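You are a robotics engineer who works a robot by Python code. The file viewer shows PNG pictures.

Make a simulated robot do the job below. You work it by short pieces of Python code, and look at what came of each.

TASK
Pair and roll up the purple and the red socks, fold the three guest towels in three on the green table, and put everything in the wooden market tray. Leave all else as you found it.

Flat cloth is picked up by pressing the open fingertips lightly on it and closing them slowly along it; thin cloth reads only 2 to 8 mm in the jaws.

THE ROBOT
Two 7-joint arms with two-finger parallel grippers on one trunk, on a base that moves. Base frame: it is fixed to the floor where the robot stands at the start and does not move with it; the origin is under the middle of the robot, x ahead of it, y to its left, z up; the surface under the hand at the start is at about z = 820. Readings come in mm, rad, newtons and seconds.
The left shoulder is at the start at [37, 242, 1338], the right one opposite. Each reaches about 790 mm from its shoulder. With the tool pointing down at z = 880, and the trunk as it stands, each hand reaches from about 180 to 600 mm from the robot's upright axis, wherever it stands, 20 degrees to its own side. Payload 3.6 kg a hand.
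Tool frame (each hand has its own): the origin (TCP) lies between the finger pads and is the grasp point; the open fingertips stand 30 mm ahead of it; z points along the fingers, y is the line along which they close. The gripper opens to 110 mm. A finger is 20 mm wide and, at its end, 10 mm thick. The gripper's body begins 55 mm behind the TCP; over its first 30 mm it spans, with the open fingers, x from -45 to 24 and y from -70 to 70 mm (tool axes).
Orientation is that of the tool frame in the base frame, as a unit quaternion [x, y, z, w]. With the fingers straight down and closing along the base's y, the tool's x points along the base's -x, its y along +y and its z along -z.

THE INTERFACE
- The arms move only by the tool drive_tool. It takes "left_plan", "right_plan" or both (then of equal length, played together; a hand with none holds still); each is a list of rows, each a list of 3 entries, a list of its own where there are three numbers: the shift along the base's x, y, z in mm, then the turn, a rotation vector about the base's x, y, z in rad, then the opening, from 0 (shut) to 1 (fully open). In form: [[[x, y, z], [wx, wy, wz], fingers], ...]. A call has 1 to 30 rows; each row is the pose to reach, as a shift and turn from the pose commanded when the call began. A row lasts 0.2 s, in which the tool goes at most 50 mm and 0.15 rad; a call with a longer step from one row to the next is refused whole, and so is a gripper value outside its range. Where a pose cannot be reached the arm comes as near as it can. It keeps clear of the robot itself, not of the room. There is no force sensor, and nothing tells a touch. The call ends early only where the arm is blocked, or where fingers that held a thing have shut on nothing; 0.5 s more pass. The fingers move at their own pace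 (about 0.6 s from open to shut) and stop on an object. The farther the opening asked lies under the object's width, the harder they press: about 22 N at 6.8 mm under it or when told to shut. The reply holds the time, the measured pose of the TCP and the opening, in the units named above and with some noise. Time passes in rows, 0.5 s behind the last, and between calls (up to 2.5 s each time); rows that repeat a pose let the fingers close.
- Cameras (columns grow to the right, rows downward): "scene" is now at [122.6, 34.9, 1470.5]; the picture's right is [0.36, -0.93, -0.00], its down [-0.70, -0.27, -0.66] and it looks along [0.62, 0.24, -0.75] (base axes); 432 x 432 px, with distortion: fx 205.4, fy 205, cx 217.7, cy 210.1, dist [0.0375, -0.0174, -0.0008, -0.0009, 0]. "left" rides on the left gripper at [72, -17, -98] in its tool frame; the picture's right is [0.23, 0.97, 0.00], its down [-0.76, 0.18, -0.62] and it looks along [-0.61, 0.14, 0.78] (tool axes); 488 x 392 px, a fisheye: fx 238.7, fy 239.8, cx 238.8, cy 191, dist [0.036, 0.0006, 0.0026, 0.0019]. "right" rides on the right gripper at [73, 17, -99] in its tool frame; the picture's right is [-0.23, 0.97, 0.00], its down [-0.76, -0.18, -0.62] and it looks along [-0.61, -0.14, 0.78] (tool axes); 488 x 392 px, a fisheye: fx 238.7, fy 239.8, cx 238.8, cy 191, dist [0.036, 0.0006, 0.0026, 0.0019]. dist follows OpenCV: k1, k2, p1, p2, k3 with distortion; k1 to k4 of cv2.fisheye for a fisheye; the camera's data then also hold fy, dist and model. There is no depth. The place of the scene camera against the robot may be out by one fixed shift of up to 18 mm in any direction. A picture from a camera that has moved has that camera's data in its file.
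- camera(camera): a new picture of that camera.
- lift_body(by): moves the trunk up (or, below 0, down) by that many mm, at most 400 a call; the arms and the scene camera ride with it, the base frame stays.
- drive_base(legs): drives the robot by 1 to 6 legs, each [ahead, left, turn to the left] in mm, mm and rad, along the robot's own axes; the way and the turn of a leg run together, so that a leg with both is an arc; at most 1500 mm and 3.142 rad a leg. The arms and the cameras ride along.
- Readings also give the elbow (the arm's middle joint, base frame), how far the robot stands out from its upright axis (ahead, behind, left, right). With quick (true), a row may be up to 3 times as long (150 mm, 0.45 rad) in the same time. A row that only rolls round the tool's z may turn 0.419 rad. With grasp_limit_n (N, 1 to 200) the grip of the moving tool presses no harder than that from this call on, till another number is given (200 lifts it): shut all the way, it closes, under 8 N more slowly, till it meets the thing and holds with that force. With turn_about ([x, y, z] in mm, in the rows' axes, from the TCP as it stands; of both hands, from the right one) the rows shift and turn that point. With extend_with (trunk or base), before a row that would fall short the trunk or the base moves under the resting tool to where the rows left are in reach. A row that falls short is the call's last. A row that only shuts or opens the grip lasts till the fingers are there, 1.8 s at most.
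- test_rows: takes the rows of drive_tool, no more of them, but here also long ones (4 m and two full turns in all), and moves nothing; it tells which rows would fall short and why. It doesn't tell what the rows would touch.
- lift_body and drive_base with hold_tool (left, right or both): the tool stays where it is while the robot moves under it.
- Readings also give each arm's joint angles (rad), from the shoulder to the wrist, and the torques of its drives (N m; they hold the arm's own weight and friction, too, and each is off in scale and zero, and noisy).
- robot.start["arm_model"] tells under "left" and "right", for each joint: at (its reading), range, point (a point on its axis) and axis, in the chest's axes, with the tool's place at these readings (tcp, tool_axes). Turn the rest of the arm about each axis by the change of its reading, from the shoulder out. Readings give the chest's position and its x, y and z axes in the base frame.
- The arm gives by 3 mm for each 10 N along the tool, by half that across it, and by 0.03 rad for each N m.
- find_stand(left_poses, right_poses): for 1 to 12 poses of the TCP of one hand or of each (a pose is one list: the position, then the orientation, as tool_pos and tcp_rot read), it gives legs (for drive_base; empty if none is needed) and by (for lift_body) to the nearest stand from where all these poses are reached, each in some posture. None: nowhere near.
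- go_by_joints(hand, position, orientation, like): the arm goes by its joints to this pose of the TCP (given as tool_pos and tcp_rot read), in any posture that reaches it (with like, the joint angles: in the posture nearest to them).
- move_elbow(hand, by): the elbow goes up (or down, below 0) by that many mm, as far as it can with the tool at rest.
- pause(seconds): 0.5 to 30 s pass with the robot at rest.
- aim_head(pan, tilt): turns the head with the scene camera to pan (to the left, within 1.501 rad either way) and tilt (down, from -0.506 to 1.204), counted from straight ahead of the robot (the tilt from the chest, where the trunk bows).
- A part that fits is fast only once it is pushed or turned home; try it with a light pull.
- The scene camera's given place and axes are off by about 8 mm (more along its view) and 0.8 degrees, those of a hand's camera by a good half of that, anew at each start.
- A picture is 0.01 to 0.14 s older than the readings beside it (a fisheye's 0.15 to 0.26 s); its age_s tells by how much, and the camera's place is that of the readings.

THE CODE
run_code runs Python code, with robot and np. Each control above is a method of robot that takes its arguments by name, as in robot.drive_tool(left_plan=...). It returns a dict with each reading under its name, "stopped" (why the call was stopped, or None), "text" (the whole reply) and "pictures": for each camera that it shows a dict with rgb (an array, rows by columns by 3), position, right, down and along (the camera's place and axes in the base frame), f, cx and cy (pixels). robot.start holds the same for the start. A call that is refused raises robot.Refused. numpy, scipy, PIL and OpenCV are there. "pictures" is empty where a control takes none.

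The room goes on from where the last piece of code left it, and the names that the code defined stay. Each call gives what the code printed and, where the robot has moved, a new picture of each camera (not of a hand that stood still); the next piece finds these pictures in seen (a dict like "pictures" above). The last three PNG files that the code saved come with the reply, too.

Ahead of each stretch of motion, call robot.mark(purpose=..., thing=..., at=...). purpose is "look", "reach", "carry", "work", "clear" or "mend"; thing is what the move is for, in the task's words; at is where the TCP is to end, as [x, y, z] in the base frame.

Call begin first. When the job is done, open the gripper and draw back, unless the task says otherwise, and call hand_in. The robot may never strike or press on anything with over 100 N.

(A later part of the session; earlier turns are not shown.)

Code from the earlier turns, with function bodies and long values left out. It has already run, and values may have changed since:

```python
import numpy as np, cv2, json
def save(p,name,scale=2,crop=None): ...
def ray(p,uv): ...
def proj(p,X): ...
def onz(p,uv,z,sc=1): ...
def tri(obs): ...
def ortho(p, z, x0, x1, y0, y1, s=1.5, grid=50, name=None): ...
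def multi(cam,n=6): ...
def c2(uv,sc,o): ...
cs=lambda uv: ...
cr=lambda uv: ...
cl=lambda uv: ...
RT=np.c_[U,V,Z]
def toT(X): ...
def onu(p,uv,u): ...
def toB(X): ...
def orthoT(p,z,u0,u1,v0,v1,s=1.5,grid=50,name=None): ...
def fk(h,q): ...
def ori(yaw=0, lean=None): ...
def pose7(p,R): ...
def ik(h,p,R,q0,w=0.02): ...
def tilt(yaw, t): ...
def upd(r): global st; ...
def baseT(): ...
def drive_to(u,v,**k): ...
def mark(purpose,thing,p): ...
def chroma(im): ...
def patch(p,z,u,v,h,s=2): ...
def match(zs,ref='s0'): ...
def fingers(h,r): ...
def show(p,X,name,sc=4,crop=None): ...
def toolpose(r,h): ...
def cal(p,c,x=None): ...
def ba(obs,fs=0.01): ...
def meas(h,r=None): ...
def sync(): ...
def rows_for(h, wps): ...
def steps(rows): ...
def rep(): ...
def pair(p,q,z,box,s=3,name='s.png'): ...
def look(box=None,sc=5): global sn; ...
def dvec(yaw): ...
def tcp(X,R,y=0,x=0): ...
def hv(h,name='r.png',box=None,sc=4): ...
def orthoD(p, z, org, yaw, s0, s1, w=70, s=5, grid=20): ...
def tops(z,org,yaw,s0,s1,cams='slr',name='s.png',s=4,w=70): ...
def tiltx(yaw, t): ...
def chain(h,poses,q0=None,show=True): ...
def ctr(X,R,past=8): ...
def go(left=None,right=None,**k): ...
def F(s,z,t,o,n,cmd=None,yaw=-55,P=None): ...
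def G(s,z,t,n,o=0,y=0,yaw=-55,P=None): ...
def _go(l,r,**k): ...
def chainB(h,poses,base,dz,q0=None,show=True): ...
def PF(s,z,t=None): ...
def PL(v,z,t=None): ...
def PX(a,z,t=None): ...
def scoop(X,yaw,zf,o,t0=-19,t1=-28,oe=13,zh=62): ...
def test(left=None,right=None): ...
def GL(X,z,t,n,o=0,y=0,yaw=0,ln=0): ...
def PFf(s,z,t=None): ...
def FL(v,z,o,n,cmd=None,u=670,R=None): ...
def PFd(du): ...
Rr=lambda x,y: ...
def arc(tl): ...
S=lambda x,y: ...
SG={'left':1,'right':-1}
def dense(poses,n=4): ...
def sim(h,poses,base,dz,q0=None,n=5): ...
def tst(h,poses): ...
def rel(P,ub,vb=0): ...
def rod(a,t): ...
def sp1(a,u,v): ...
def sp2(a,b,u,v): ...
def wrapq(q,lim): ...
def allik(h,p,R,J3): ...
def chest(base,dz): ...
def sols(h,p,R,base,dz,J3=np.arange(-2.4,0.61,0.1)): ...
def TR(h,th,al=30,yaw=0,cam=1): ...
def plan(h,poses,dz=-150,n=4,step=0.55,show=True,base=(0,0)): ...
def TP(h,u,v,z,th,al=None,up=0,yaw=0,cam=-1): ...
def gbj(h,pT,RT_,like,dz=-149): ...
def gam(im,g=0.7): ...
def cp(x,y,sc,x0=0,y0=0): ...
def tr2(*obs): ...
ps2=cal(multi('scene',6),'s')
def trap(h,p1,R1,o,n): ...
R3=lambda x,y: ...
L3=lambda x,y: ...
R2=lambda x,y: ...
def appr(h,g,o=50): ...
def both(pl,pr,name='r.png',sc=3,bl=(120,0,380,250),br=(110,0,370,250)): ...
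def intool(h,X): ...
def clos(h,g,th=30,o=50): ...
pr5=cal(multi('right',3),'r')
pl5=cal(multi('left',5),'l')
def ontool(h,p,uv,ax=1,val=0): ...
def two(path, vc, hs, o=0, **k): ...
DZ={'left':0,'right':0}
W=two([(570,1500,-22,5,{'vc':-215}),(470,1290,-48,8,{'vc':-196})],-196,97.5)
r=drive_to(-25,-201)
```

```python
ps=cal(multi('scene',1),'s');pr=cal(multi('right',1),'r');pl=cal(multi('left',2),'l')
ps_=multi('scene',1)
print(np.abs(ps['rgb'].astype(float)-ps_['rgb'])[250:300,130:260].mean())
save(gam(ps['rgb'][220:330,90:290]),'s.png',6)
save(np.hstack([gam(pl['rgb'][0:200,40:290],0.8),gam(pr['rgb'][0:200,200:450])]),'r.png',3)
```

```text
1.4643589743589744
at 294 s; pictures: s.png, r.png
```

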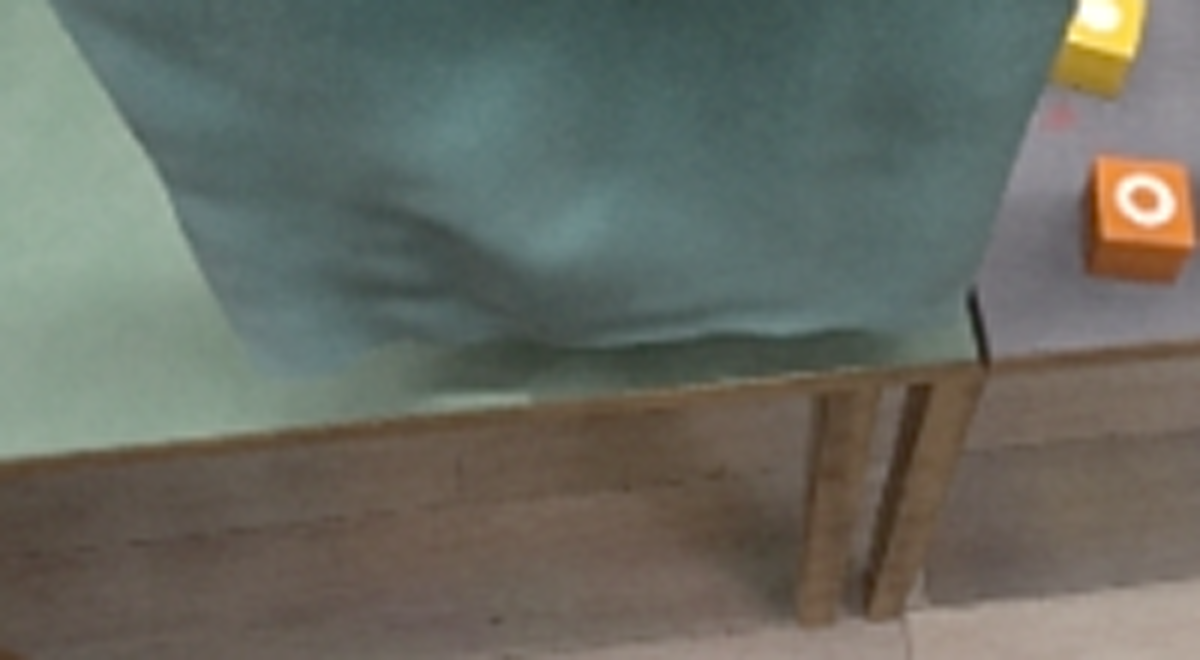

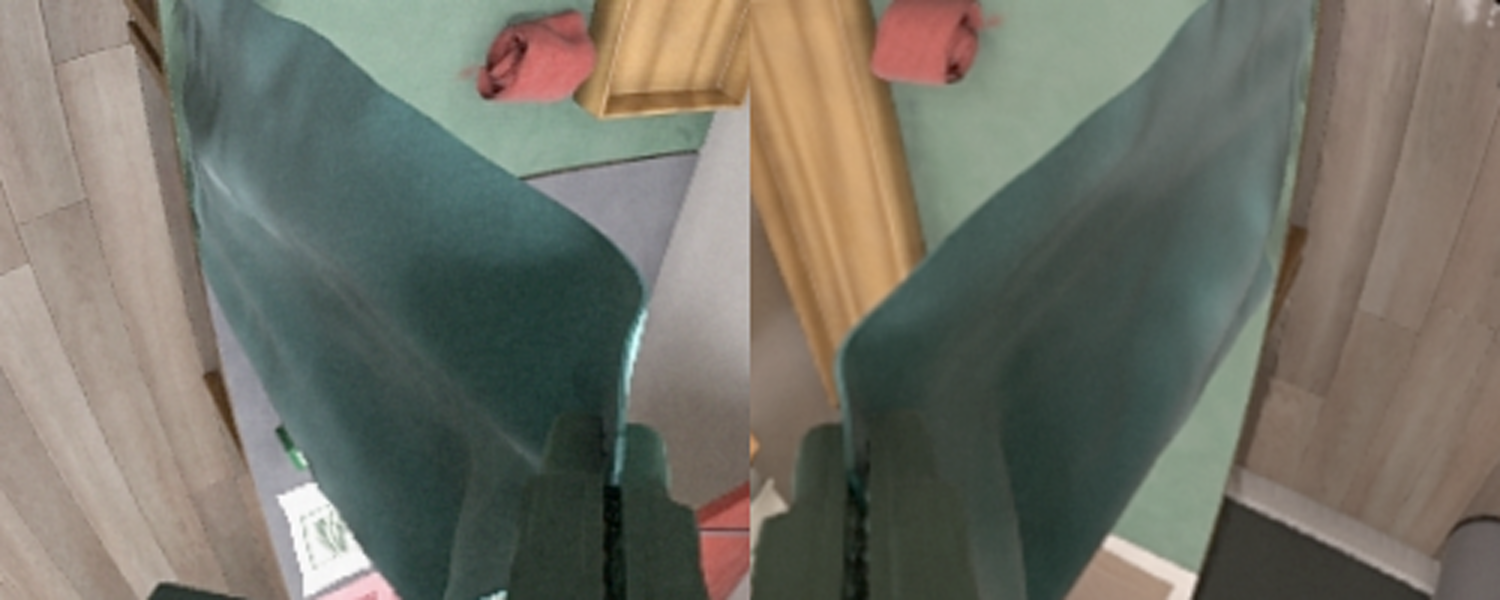

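```python
SS=lambda x,y:cp(x,y,6,90,220)
print('tips',[(h,(meas(h)[0]+30*meas(h)[1][:,2]).round(0)) for h in SG])
print('edge',[toT(onz(ps,SS(*q),821))[0].round(0) for q in[(0,461),(400,412),(800,374),(980,360)]])
print('edge R',[toT(onz(pr,cp(x-750,y,3,200,0),822))[0].round(0) for x,y in[(1315,30),(1275,290),(1200,560)]])
print('edge L',[toT(onz(pl,cp(x,y,3,40,0),820))[0].round(0) for x,y in[(160,20),(205,290),(270,520)]])
print('left corner',tr2((ps,SS(268,380)),(pr,cp(1272-750,258,3,200,0))))
print('right corner',tr2((ps,SS(957,308)),(pl,cp(200,235,3,40,0))))
for u in (345,355,365): print(u,onu(ps,SS(268,380),u).round(0),onu(ps,SS(957,308),u).round(0),onu(ps,SS(580,347),u).round(0))
```

```text
tips [('left', array([ 342.,  -89., 1290.])), ('right', array([ 342., -284., 1290.]))]
edge [array([341.,  67., 821.]), array([345., -88., 821.]), array([ 346., -255.,  821.]), array([ 345., -332.,  821.])]
edge R [array([ 351., -231.,  822.]), array([346., -11., 822.]), array([345., 415., 822.])]
edge L [array([ 342., -129.,  820.]), array([ 342., -365.,  820.]), array([ 348., -723.,  820.])]
left corner (array([358., -37., 824.]), [5.4, 5.4])
right corner (array([ 358., -320.,  819.]), [13.1, 13.1])
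345 [345. -48. 866.] [ 345. -315.  877.] [ 345. -167.  871.]
355 [355. -40. 842.] [ 355. -320.  854.] [ 355. -164.  847.]
365 [365. -31. 818.] [ 365. -325.  831.] [ 365. -162.  824.]
at 294 s; pictures: none, as the robot has not moved
```

```python
print('table right edge L cam',[toT(onz(pl,cp(x,y,3,40,0),820))[0].round(0) for x,y in[(525,178),(698,150)]])
print('tray near right rim L cam',toT(onz(pl,cp(603,118,3,40,0),860))[0].round(0),'stain',toT(onz(pl,cp(467,74,3,40,0),820))[0].round(0),'stain R',toT(onz(pr,cp(993-750,20,3,200,0),822))[0].round(0))
print('old scene: corner',toT(onz(ps2,(260.5,338),821))[0].round(0),'stain',toT(onz(ps2,(199.5,243.5),821))[0].round(0))
ps=cal(multi('scene',3),'s');pr=cal(multi('right',3),'r');pl=cal(multi('left',5),'l')
save(gam(ps['rgb'][220:330,90:290]),'s.png',6)
save(np.hstack([gam(pl['rgb'][0:130,60:160],0.8),gam(pr['rgb'][0:130,320:420])]),'r.png',7)
```

```text
table right edge L cam [array([ 672., -338.,  820.]), array([ 921., -336.,  820.])]
tray near right rim L cam [ 720. -256.  860.] stain [ 589. -215.  820.] stain R [ 600. -200.  822.]
old scene: corner [ 346. -332.  821.] stain [ 593. -209.  821.]
at 294 s; pictures: s.png, r.png
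```

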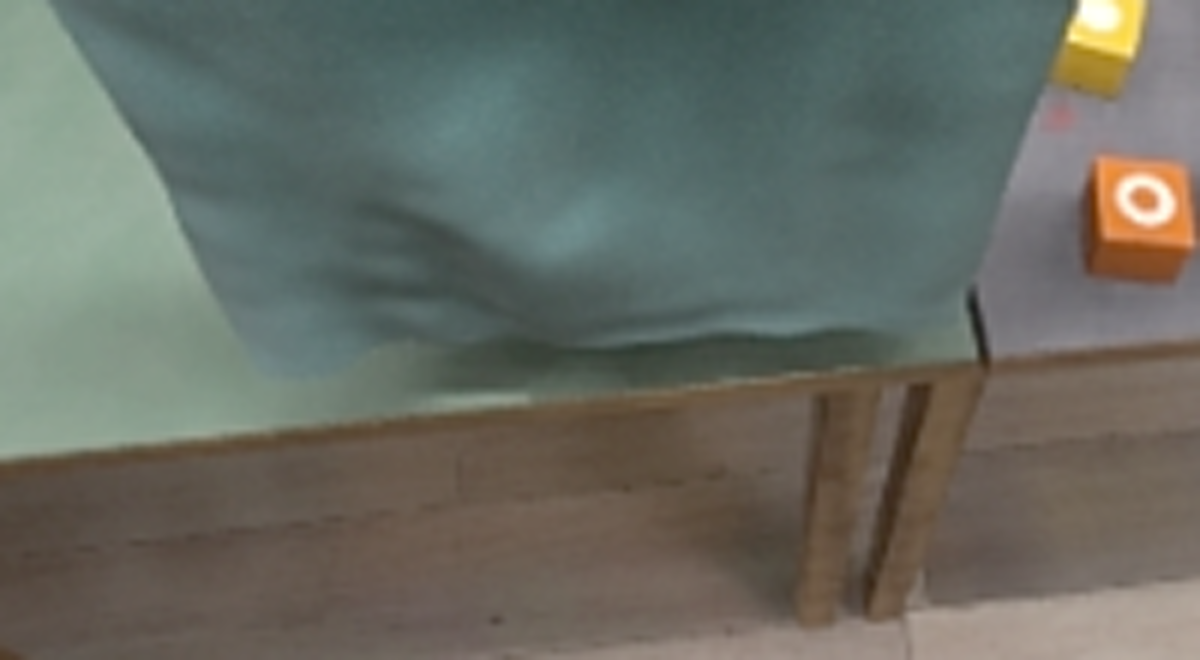

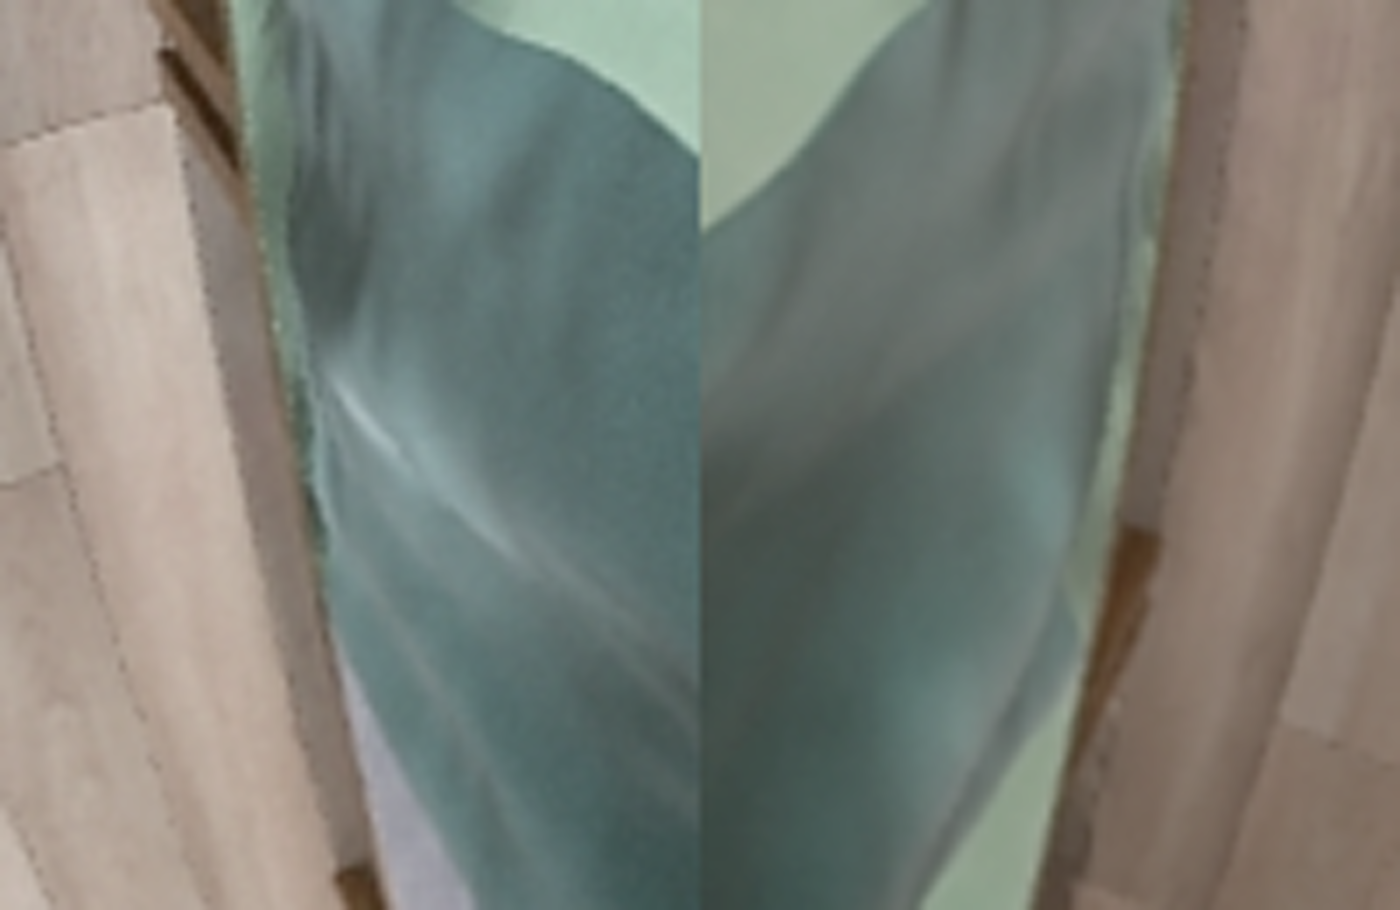

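```python
print('left corner',tr2((ps,SS(266,378)),(pr,cp(1082-700,632,7,320,0))))
print('notch',tr2((ps,SS(400,342)),(pr,cp(1068-700,560,7,320,0))))
print('right corner',tr2((ps,SS(957,308)),(pl,cp(328,555,7,60,0))))
print('right corner b',tr2((ps,SS(957,308)),(pl,cp(335,640,7,60,0))))
print(toT(ps['position']),toT(pr['position']),toT(pl['position']))
```

```text
left corner (array([350., -43., 848.]), [3.9, 3.9])
notch (array([ 347., -101.,  890.]), [2.4, 2.4])
right corner (array([ 356., -319.,  824.]), [12.5, 12.5])
right corner b (array([ 339., -312.,  878.]), [6.0, 6.0])
[ 145.1 -215.6 1339.7] [ 269.9 -388.5 1346.6] [ 258.1   29.1 1353.8]
at 294 s; pictures: none, as the robot has not moved
```

```python
VC=-192;HS=98.5
W=two([(322,1275,-55,3),(318,1238,-58,4)],VC,HS)
test(**W)
mark('carry','guest towels',W['right'][-1][0])
go(**W)
ps=cal(multi('scene',2),'s');pr=cal(multi('right',2),'r');pl=cal(multi('left',3),'l')
save(gam(ps['rgb'][220:330,90:290]),'s.png',6)
save(np.hstack([gam(pl['rgb'][0:160,60:200],0.8),gam(pr['rgb'][0:160,280:420])]),'r.png',5)
```

```text
every row is in reach
left at [ 302.7  -83.5 1261.5] err [-0.4 -0.2 -0.4] [ 0.1 -0.2  0.1] open 1.9 q [ 2.56  0.87 -1.45  2.35  2.42 -1.58  0.41] elb [ 191.  265. 1356.]
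right at [ 302.1 -300.6 1261.4] err [-1.   0.1 -0.5] [ 0.1 -0.2 -0.1] open 1.9 q [ 2.56  0.84 -1.45  2.35  2.41 -1.57  0.44] elb [ 198. -650. 1362.]
at 297 s; pictures: scene, right, left, s.png, r.png
```

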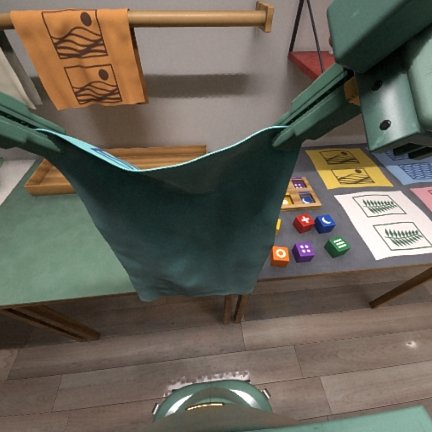

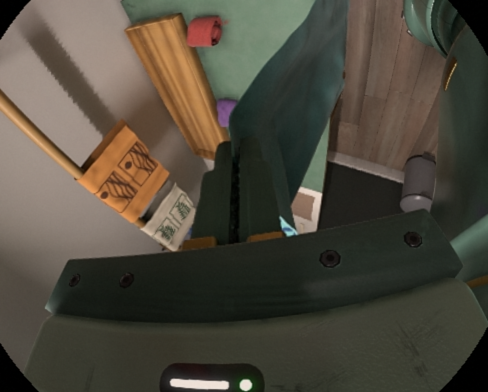

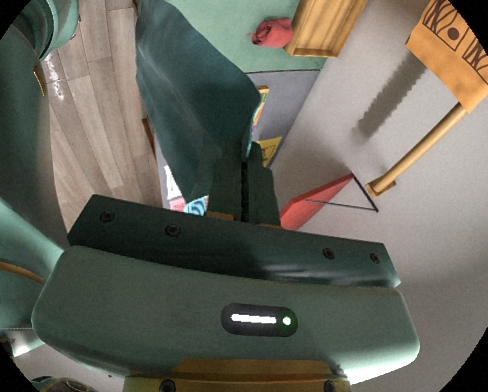

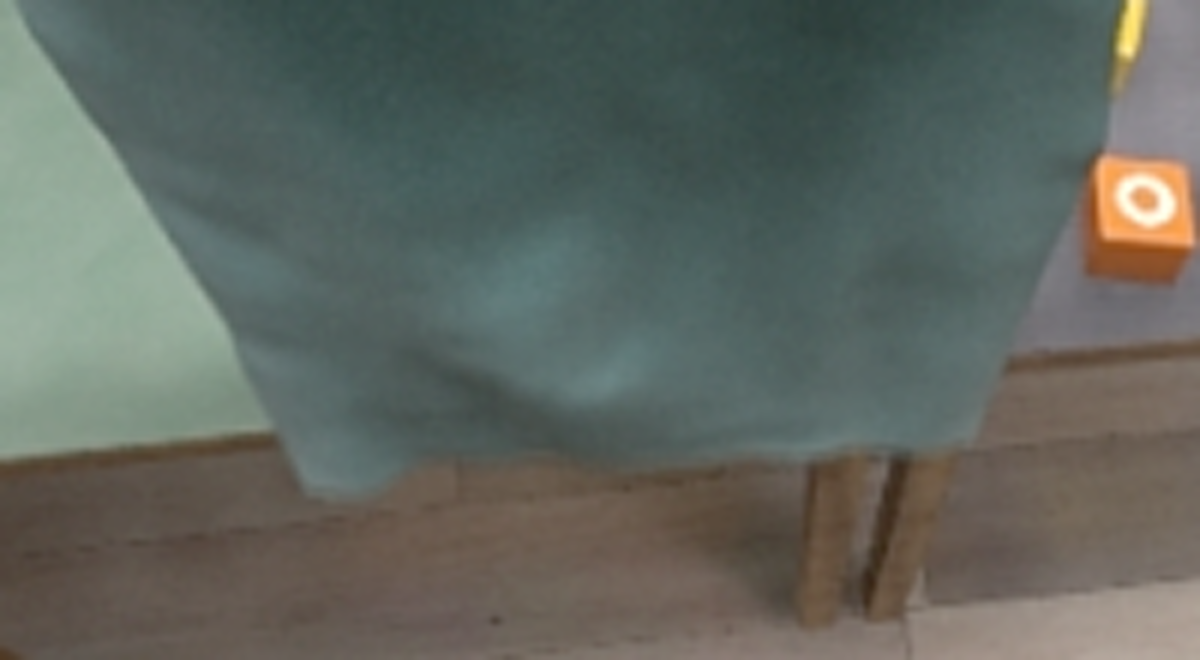

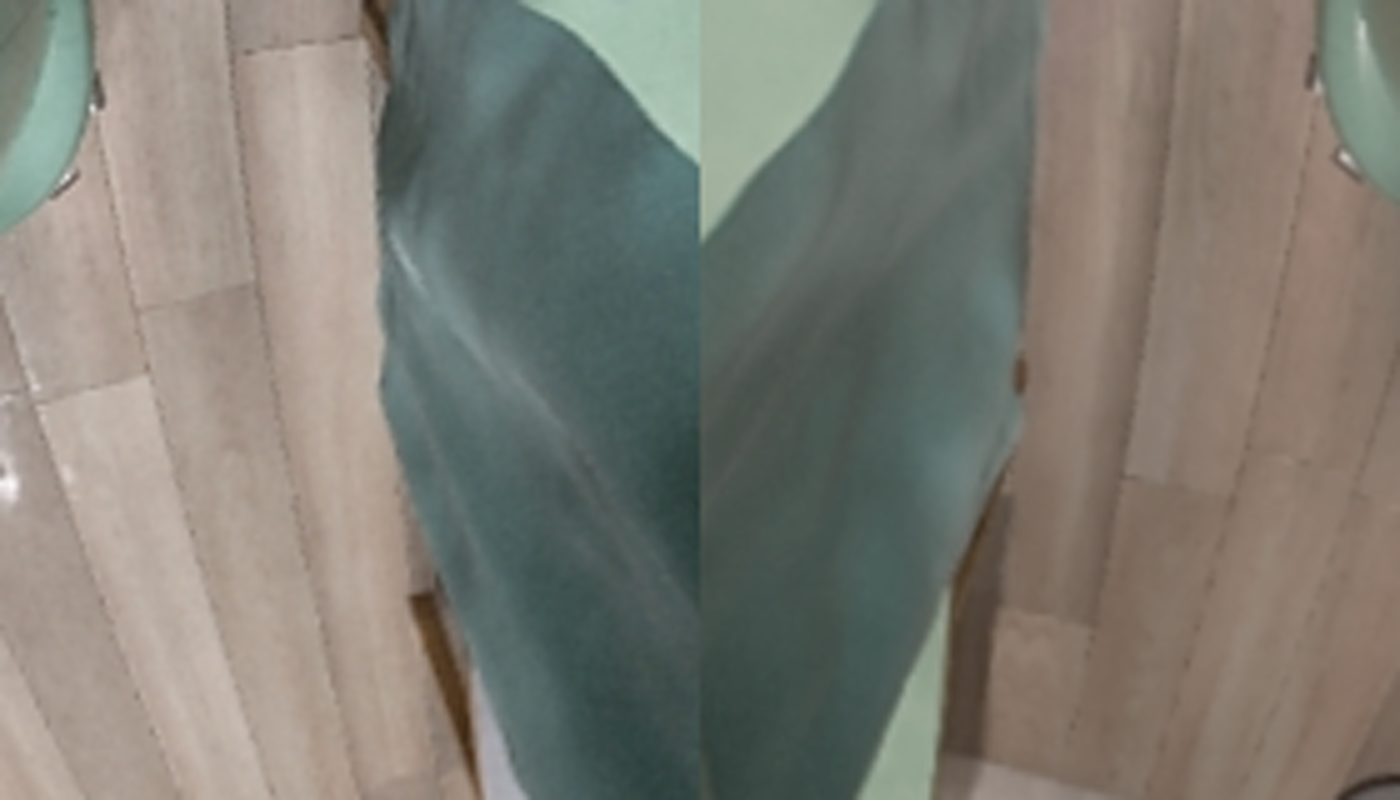

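```python
print('left corner',tr2((ps,SS(305,495)),(pr,cp(1021-700,425,5,280,0))))
print('left corner',tr2((ps,SS(305,495)),(pr,cp(1019-700,445,5,280,0))))
print('right corner',tr2((ps,SS(972,437)),(pl,cp(382,392,5,60,0))))
for u in (315,325,335): print(u,onu(ps,SS(305,495),u).round(0),onu(ps,SS(972,437),u).round(0),onu(ps,SS(610,470),u).round(0))
```

```text
left corner (array([320., -50., 807.]), [0.0, 0.0])
left corner (array([316., -56., 829.]), [2.4, 2.4])
right corner (array([ 317., -326.,  793.]), [5.9, 5.9])
315 [315. -55. 824.] [ 315. -323.  818.] [ 315. -174.  818.]
325 [325. -46. 793.] [ 325. -330.  787.] [ 325. -171.  787.]
335 [335. -36. 763.] [ 335. -336.  756.] [ 335. -169.  757.]
at 297 s; pictures: none, as the robot has not moved
```

```python
VC=-194;HS=104
W=two([(341,1222,-57,2,{'hs':100}),(400,1166,-55,3,{'hs':102}),(520,1049,-52,6),(585,984,-50,4)],VC,HS)
test(**W)
mark('work','guest towels',W['right'][-1][0])
go(**W)
ps=cal(multi('scene',4),'s');pr=cal(multi('right',2),'r');pl=cal(multi('left',3),'l')
save(gam(ps['rgb'][130:330,90:290]),'s.png',6)
```

```text
every row is in reach
left at [ 566.9  -80.2 1004.6] err [ 0.  -0.4 -1. ] [ 0.2  0.  -0.1] open 1.9 q [ 1.69  0.72 -1.68  1.83  1.25 -1.   -0.09] elb [ 299.  228. 1177.]
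right at [ 566.5 -308.  1005.4] err [-0.3  0.3 -0.2] [ 0.2 -0.2  0. ] open 1.9 q [ 1.69  0.71 -1.67  1.83  1.23 -1.01 -0.06] elb [ 302. -620. 1175.]
at 301 s; pictures: scene, right, left, s.png
```

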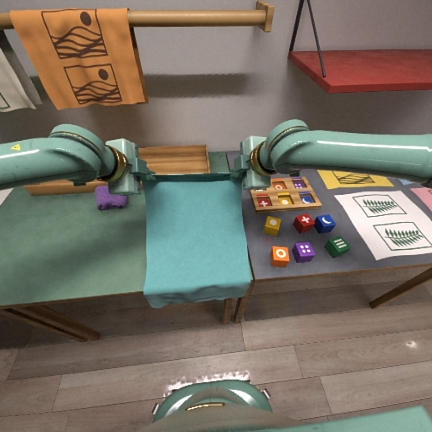

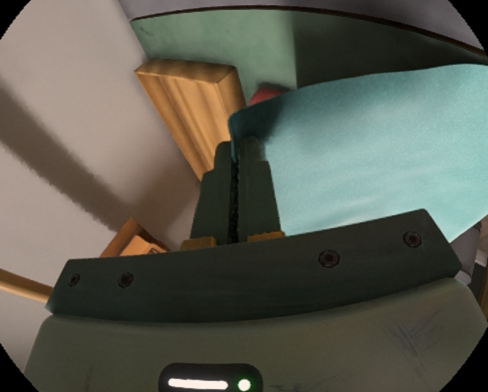

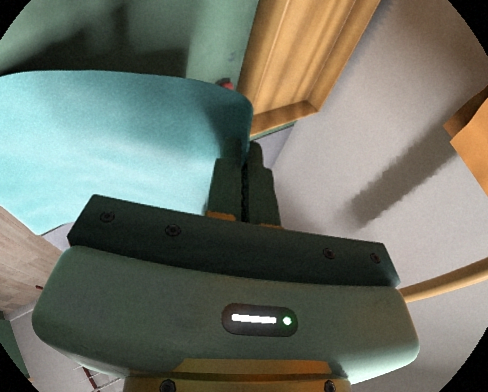

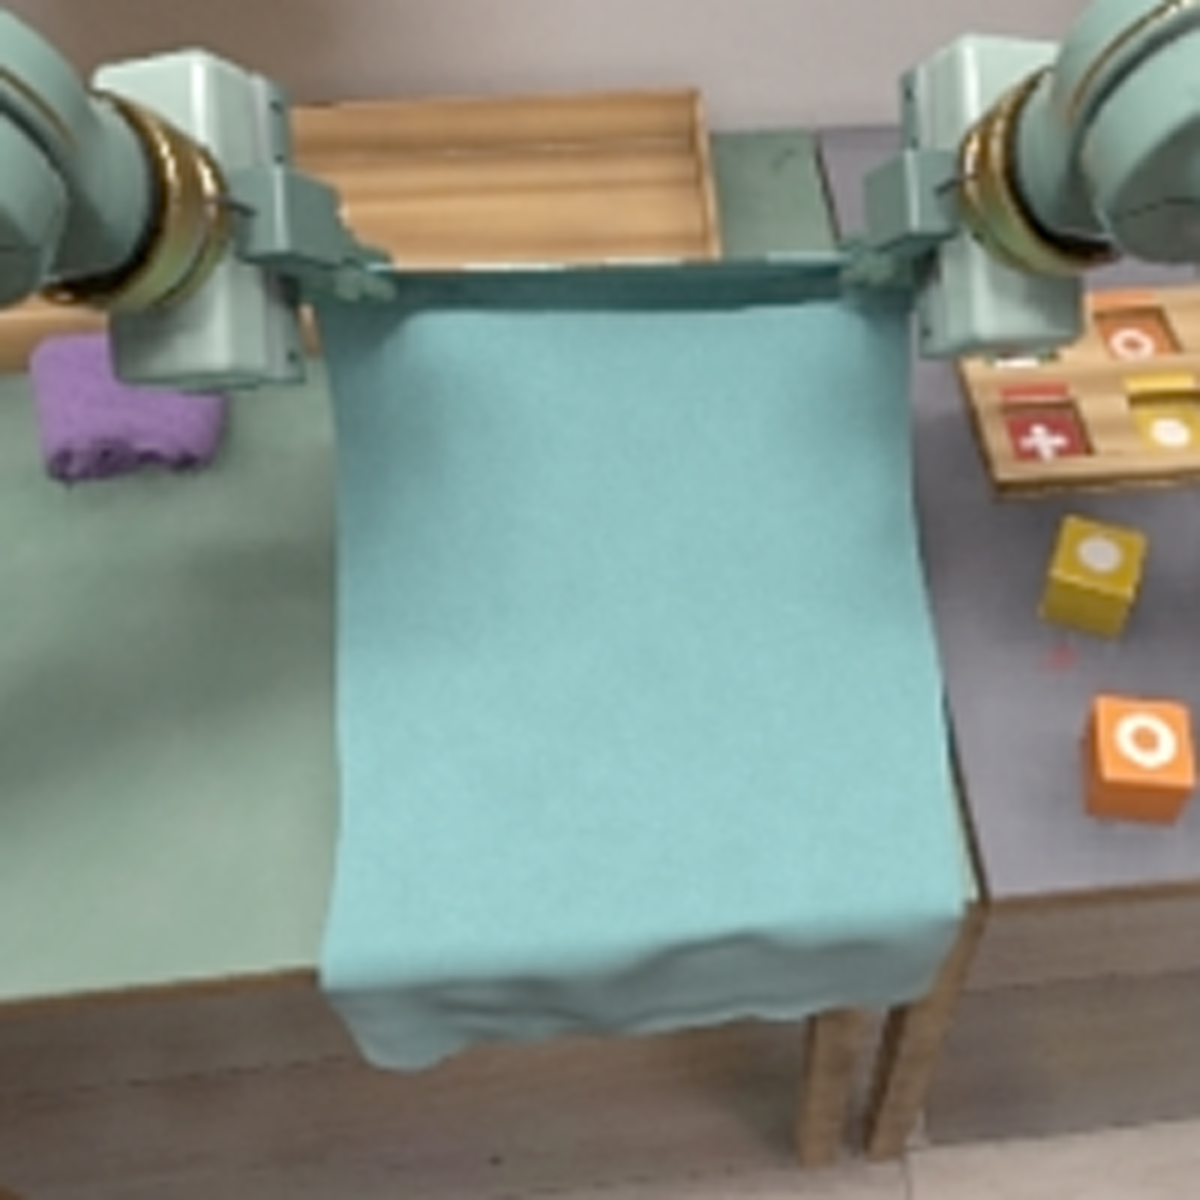

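```python
SS=lambda x,y:cp(x,y,6,90,130)
print('edge pts',[toT(onz(ps,SS(*q),823))[0].round(0) for q in[(322,985),(960,910),(342,790),(950,760),(338,620),(935,620)]])
for u in (305,315,325,335): print(u,[onu(ps,SS(*q),u).round(0) for q in[(372,1063),(410,1072),(620,1035),(935,992)]])
save(np.hstack([gam(pl['rgb'][40:290,0:270],0.8),gam(pr['rgb'][40:290,218:488])]),'r.png',3)
```

```text
edge pts [array([334., -59., 823.]), array([ 341., -323.,  823.]), array([420., -55., 823.]), array([ 411., -332.,  823.]), array([514., -41., 823.]), array([ 489., -339.,  823.])]
305 [array([305., -80., 814.]), array([305., -92., 798.]), array([ 305., -178.,  819.]), array([ 305., -304.,  835.])]
315 [array([315., -72., 782.]), array([315., -84., 764.]), array([ 315., -176.,  786.]), array([ 315., -309.,  804.])]
325 [array([325., -63., 749.]), array([325., -76., 730.]), array([ 325., -173.,  754.]), array([ 325., -315.,  772.])]
335 [array([335., -55., 716.]), array([335., -68., 696.]), array([ 335., -171.,  721.]), array([ 335., -320.,  740.])]
at 301 s; pictures: r.png
```

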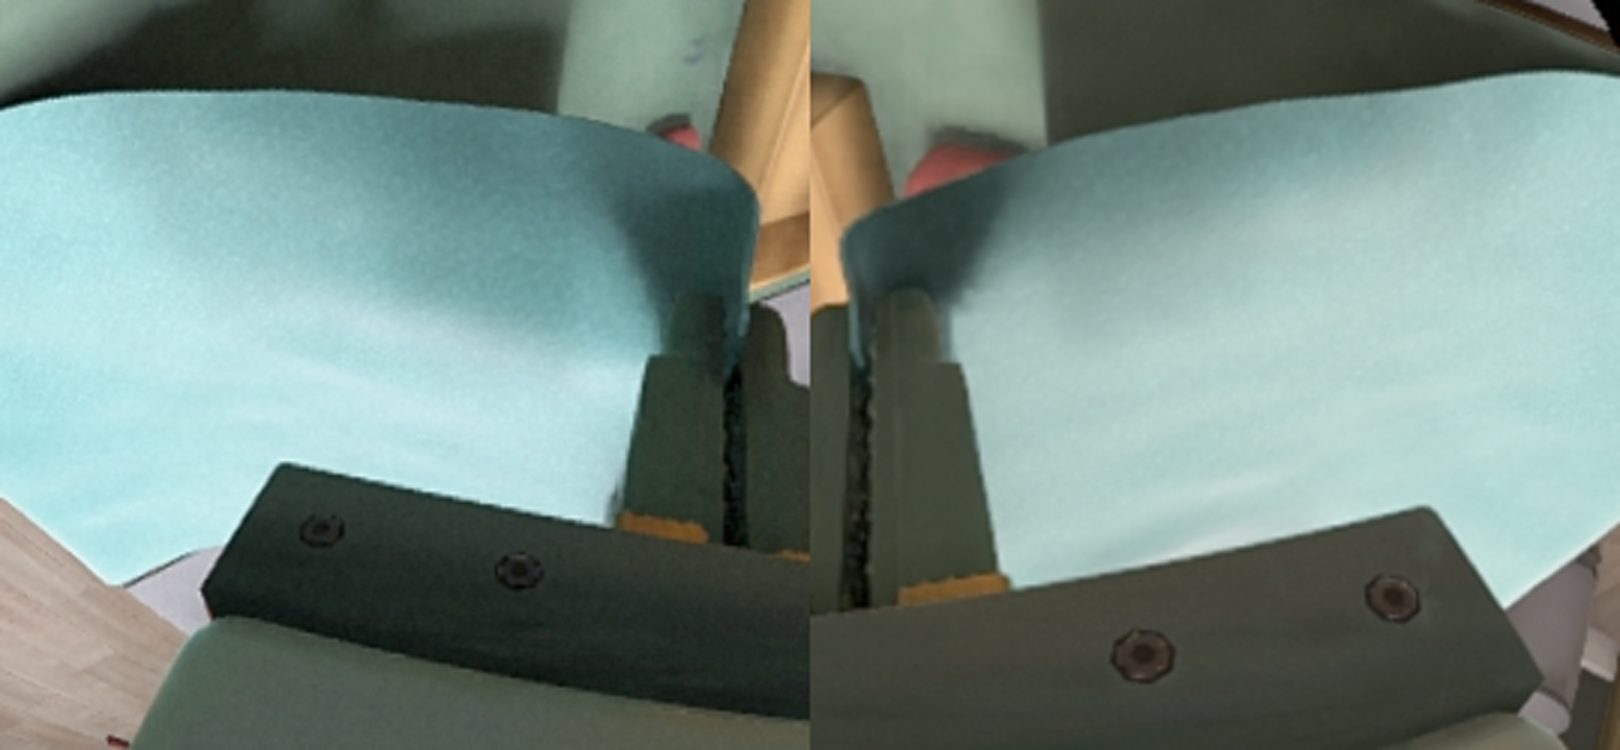

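```python
W=two([(628,1026,-48,5)],VC,HS)
test(**W)
mark('work','guest towels',W['right'][-1][0])
go(**W)
ps=cal(multi('scene',4),'s');pr=cal(multi('right',2),'r');pl=cal(multi('left',3),'l')
save(gam(ps['rgb'][130:330,90:290]),'s.png',6)
```

```text
every row is in reach
left at [ 608.8  -80.8 1046.9] err [-0.3 -1.  -0. ] [-0.  -0.  -0.1] open 1.9 q [ 1.75  0.65 -1.64  1.66  1.38 -0.99 -0.24] elb [ 310.  212. 1194.]
right at [ 608.3 -308.1 1047.3] err [-0.9  0.2  0.4] [ 0.1 -0.   0.1] open 1.9 q [ 1.75  0.65 -1.64  1.67  1.37 -1.   -0.22] elb [ 313. -603. 1193.]
at 303 s; pictures: scene, right, left, s.png
```

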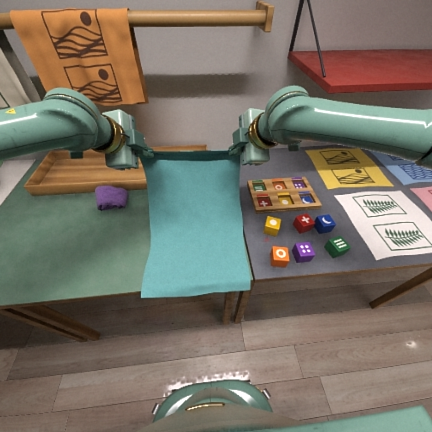

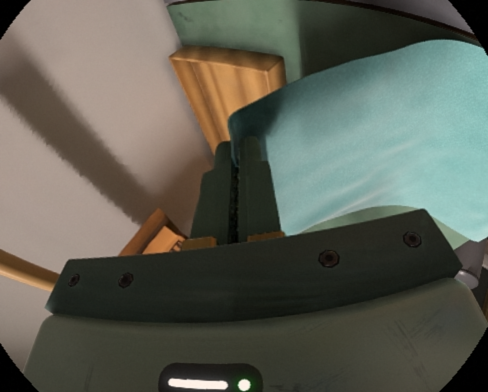

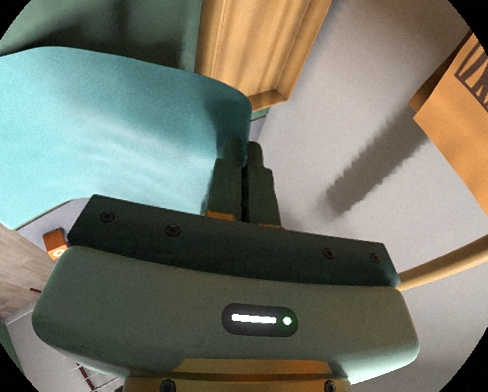

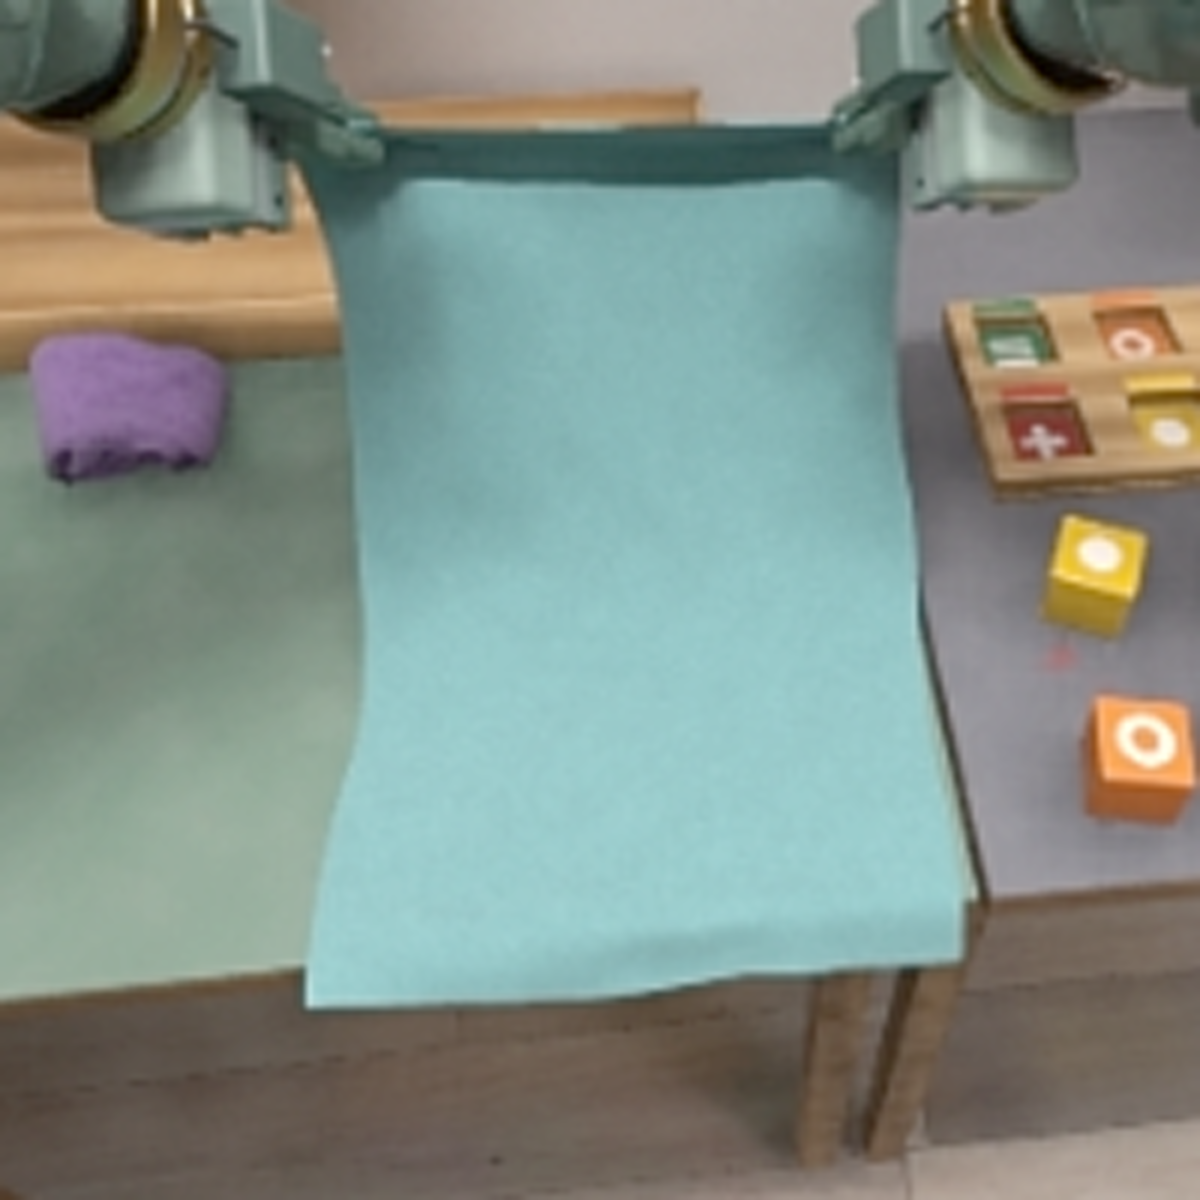

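```python
print([toT(onz(ps,SS(*q),z))[0].round(0) for q,z in[((306,1008),821),((962,958),812),((600,998),820),((325,860),823),((365,680),824),((940,780),823),((920,620),824)]])
VC=-193
du={'du':{'left':4,'right':-4}}
W=two([(606,975,-50,3),(572,912,-50,3,du),(530,868,-50,3,du),(512,850,-50,2,du)],VC,HS)
test(**W)
mark('work','guest towels',W['right'][-1][0])
go(**W)
ps=cal(multi('scene',4),'s');pr=cal(multi('right',2),'r');pl=cal(multi('left',3),'l')
save(gam(ps['rgb'][160:320,100:290]),'s.png',6)
```

```text
[array([326., -53., 821.]), array([ 325., -322.,  812.]), array([ 320., -170.,  820.]), array([388., -52., 823.]), array([477., -59., 824.]), array([ 402., -325.,  823.]), array([ 489., -331.,  824.])]
every row is in reach
left at [497.9 -79.8 871.3] err [-0.  -1.  -0.3] [-0.   0.1  0. ] open 1.9 q [ 1.34  0.76 -1.7   1.95  0.73 -0.96  0.16] elb [ 271.  240. 1092.]
right at [ 489.  -307.5  871.3] err [-0.9 -0.3 -0.3] [ 0.3 -0.2  0. ] open 1.9 q [ 1.32  0.76 -1.7   1.98  0.7  -1.    0.21] elb [ 273. -632. 1089.]
at 306 s; pictures: scene, right, left, s.png
```

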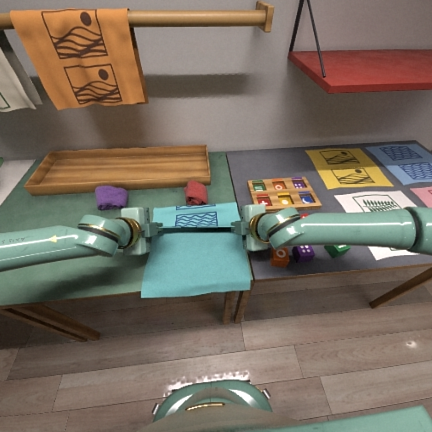

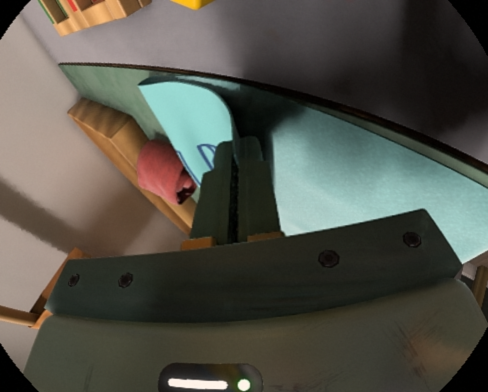

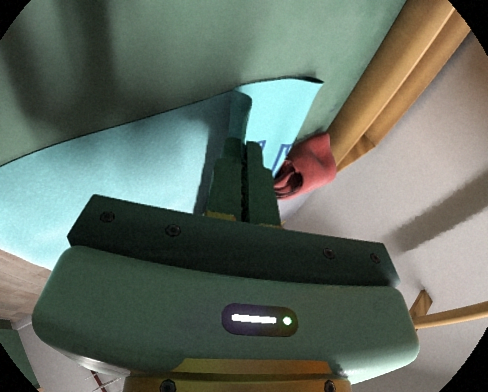

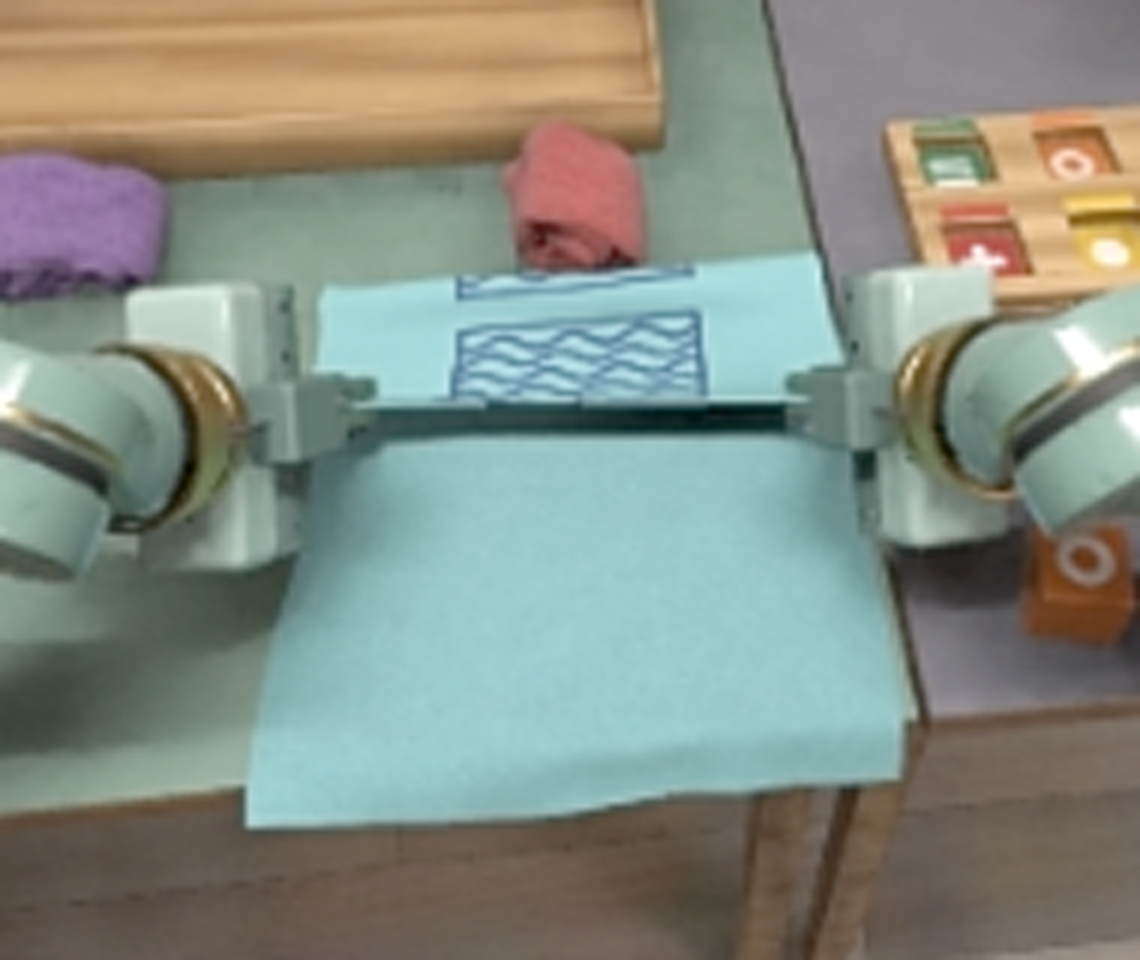

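```python
SS=lambda x,y:cp(x,y,6,100,160)
print('fold',[toT(onz(ps,SS(*q),829))[0].round(0) for q in[(323,288),(570,272),(815,255)]])
print('fold L cam',toT(onz(pl,(323,82),827))[0].round(0),'R cam',toT(onz(pr,(139,84),829))[0].round(0))
print('tri',tr2((ps,SS(323,288)),(pl,(323,82))),tr2((ps,SS(815,255)),(pr,(139,84))))
print('base edge L cam',[toT(onz(pl,q,821))[0].round(0) for q in[(2,167),(100,129),(200,100)]])
print('base edge R cam',[toT(onz(pr,q,824))[0].round(0) for q in[(485,180),(400,141),(320,112)]])
print('near',[toT(onz(ps,SS(*q),z))[0].round(0) for q,z in[((247,827),821),((900,777),812),((540,818),820)]])
```

```text
fold [array([609., -54., 829.]), array([ 610., -188.,  829.]), array([ 612., -326.,  829.])]
fold L cam [615. -67. 827.] R cam [ 632. -310.  829.]
tri (array([600., -58., 836.]), [2.0, 2.0]) (array([ 602., -324.,  841.]), [0.4, 0.4])
base edge L cam [array([385., -55., 821.]), array([438., -59., 821.]), array([498., -63., 821.])]
base edge R cam [array([ 388., -325.,  824.]), array([ 431., -323.,  824.]), array([ 471., -322.,  824.])]
near [array([327., -54., 821.]), array([ 326., -321.,  812.]), array([ 320., -170.,  820.])]
at 306 s; pictures: none, as the robot has not moved
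```

```python
VC=-192.5;DZ={'left':-1.5,'right':1.5}
W=two([(498,840,-49,3),(498,840,-49,1,{'o':14,'up':-7,'hs':103.5}),(468,848,-48,3,{'o':18,'up':-9,'hs':106}),(400,890,-42,3,{'o':26,'up':-10,'hs':108})],VC,HS)
test(**W)
mark('work','guest towels',W['right'][0][0])
go(**W)
ps=cal(multi('scene',4),'s');pr=cal(multi('right',2),'r');pl=cal(multi('left',3),'l')
save(gam(ps['rgb'][160:320,100:290]),'s.png',6)
orthoT(ps,828,290,660,-370,0,2.5,20,'t.png')
```

```text
every row is in reach
left at [385.6 -74.4 915.3] err [-0.1 -0.1  0.5] [-0.4  0.1 -0.1] open 25.9 q [ 1.2   0.92 -1.69  2.44  0.48 -1.36  0.45] elb [ 227.  277. 1078.]
right at [ 385.1 -311.1  918.4] err [-0.7 -0.4  0.6] [-0.2 -0.1  0.1] open 25.9 q [ 1.21  0.89 -1.69  2.44  0.5  -1.42  0.48] elb [ 236. -662. 1076.]
at 308 s; pictures: scene, right, left, s.png, t.png
```

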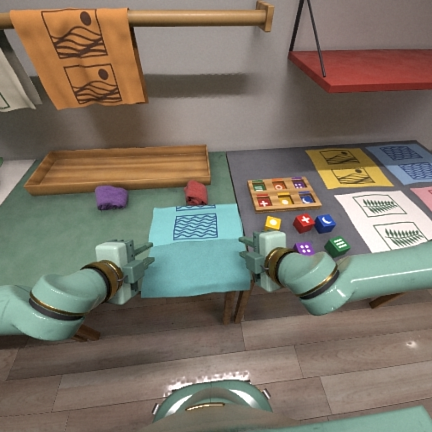

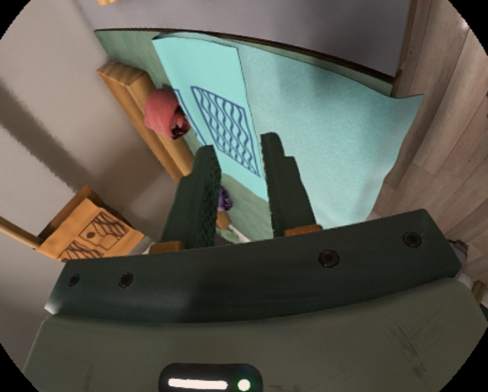

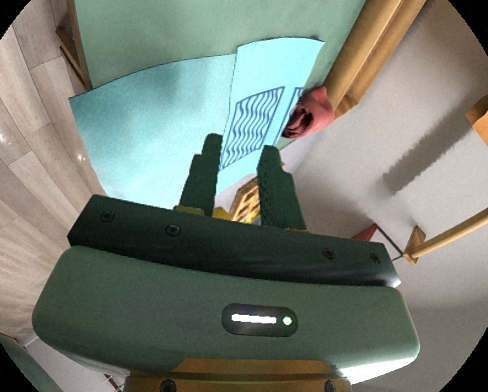

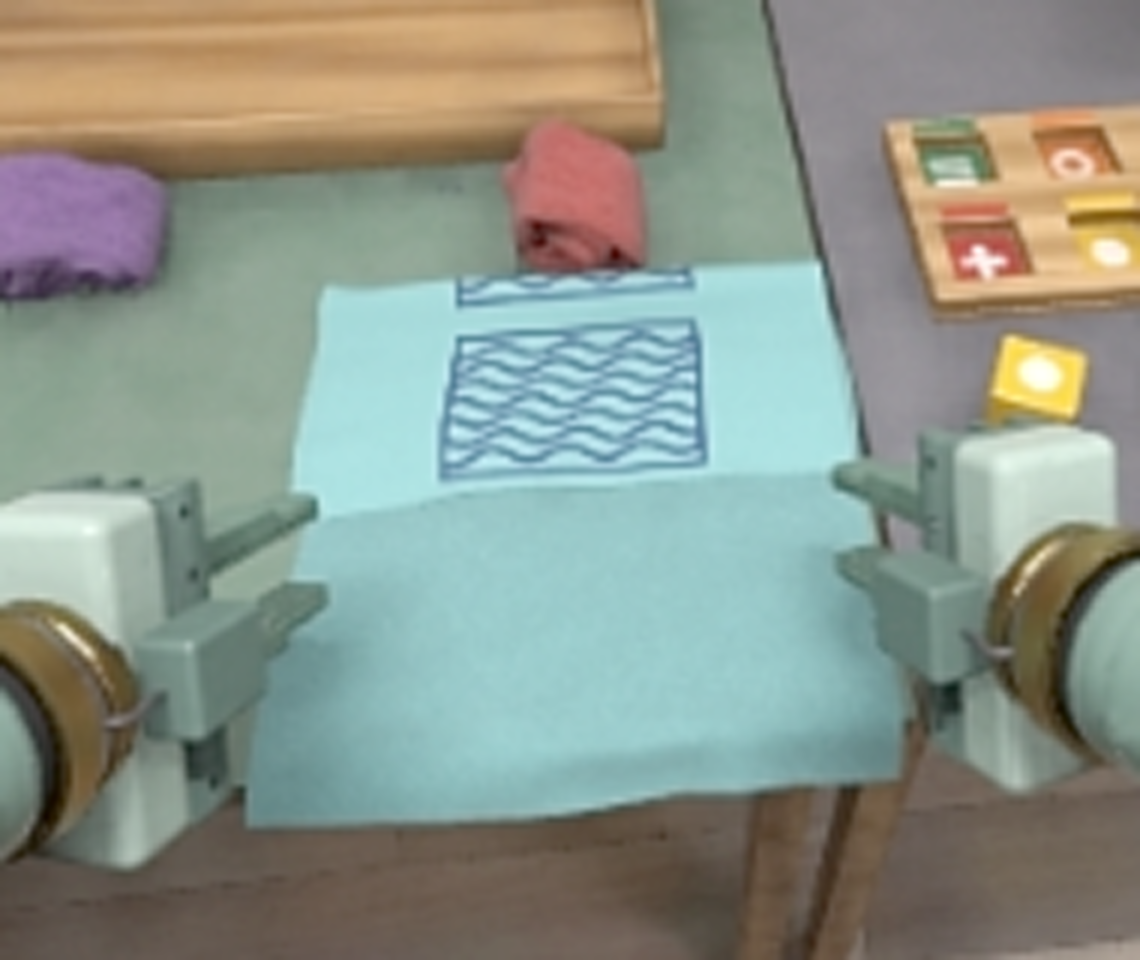

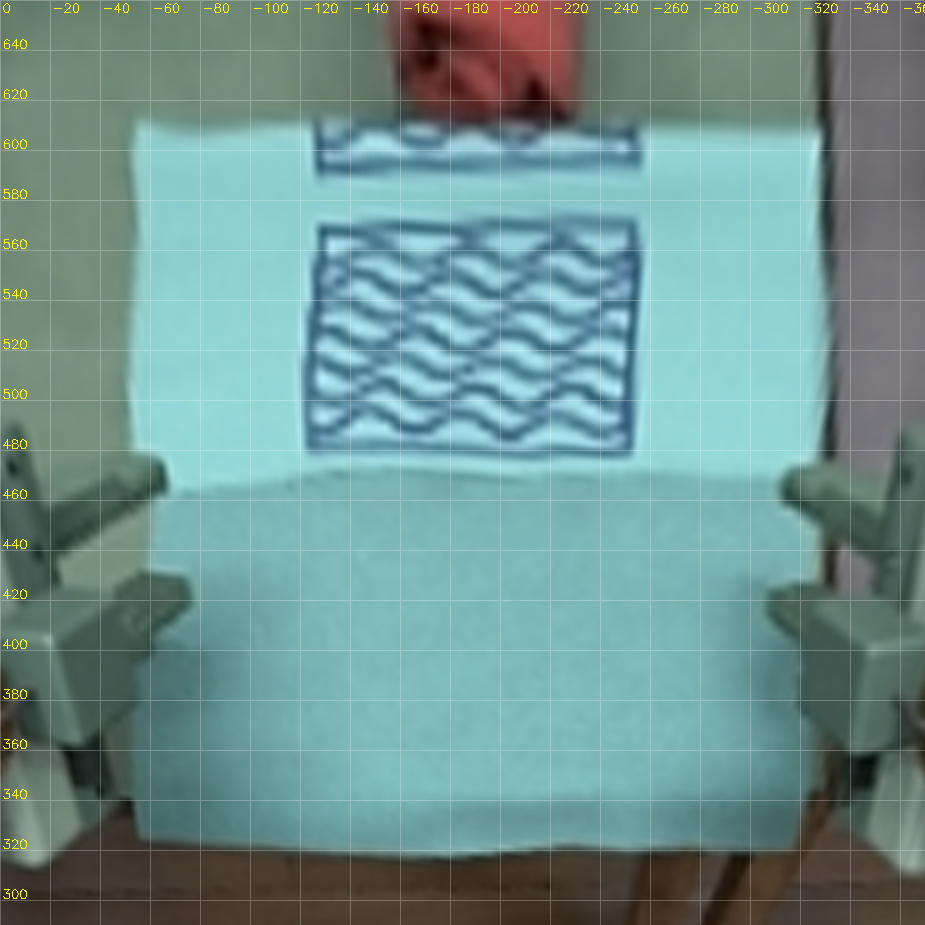

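```python
save(np.hstack([gam(pl['rgb'][0:200,30:230],0.8),gam(pr['rgb'][0:200,260:460])]),'r.png',4)
print('L corner',tr2((ps,SS(247,827)),(pl,(68.5,98))),'R corner',tr2((ps,SS(900,777)),(pr,(423,95))))
```

```text
L corner (array([327., -54., 821.]), [0.1, 0.1]) R corner (array([ 331., -321.,  807.]), [4.1, 4.1])
at 308 s; pictures: r.png
```

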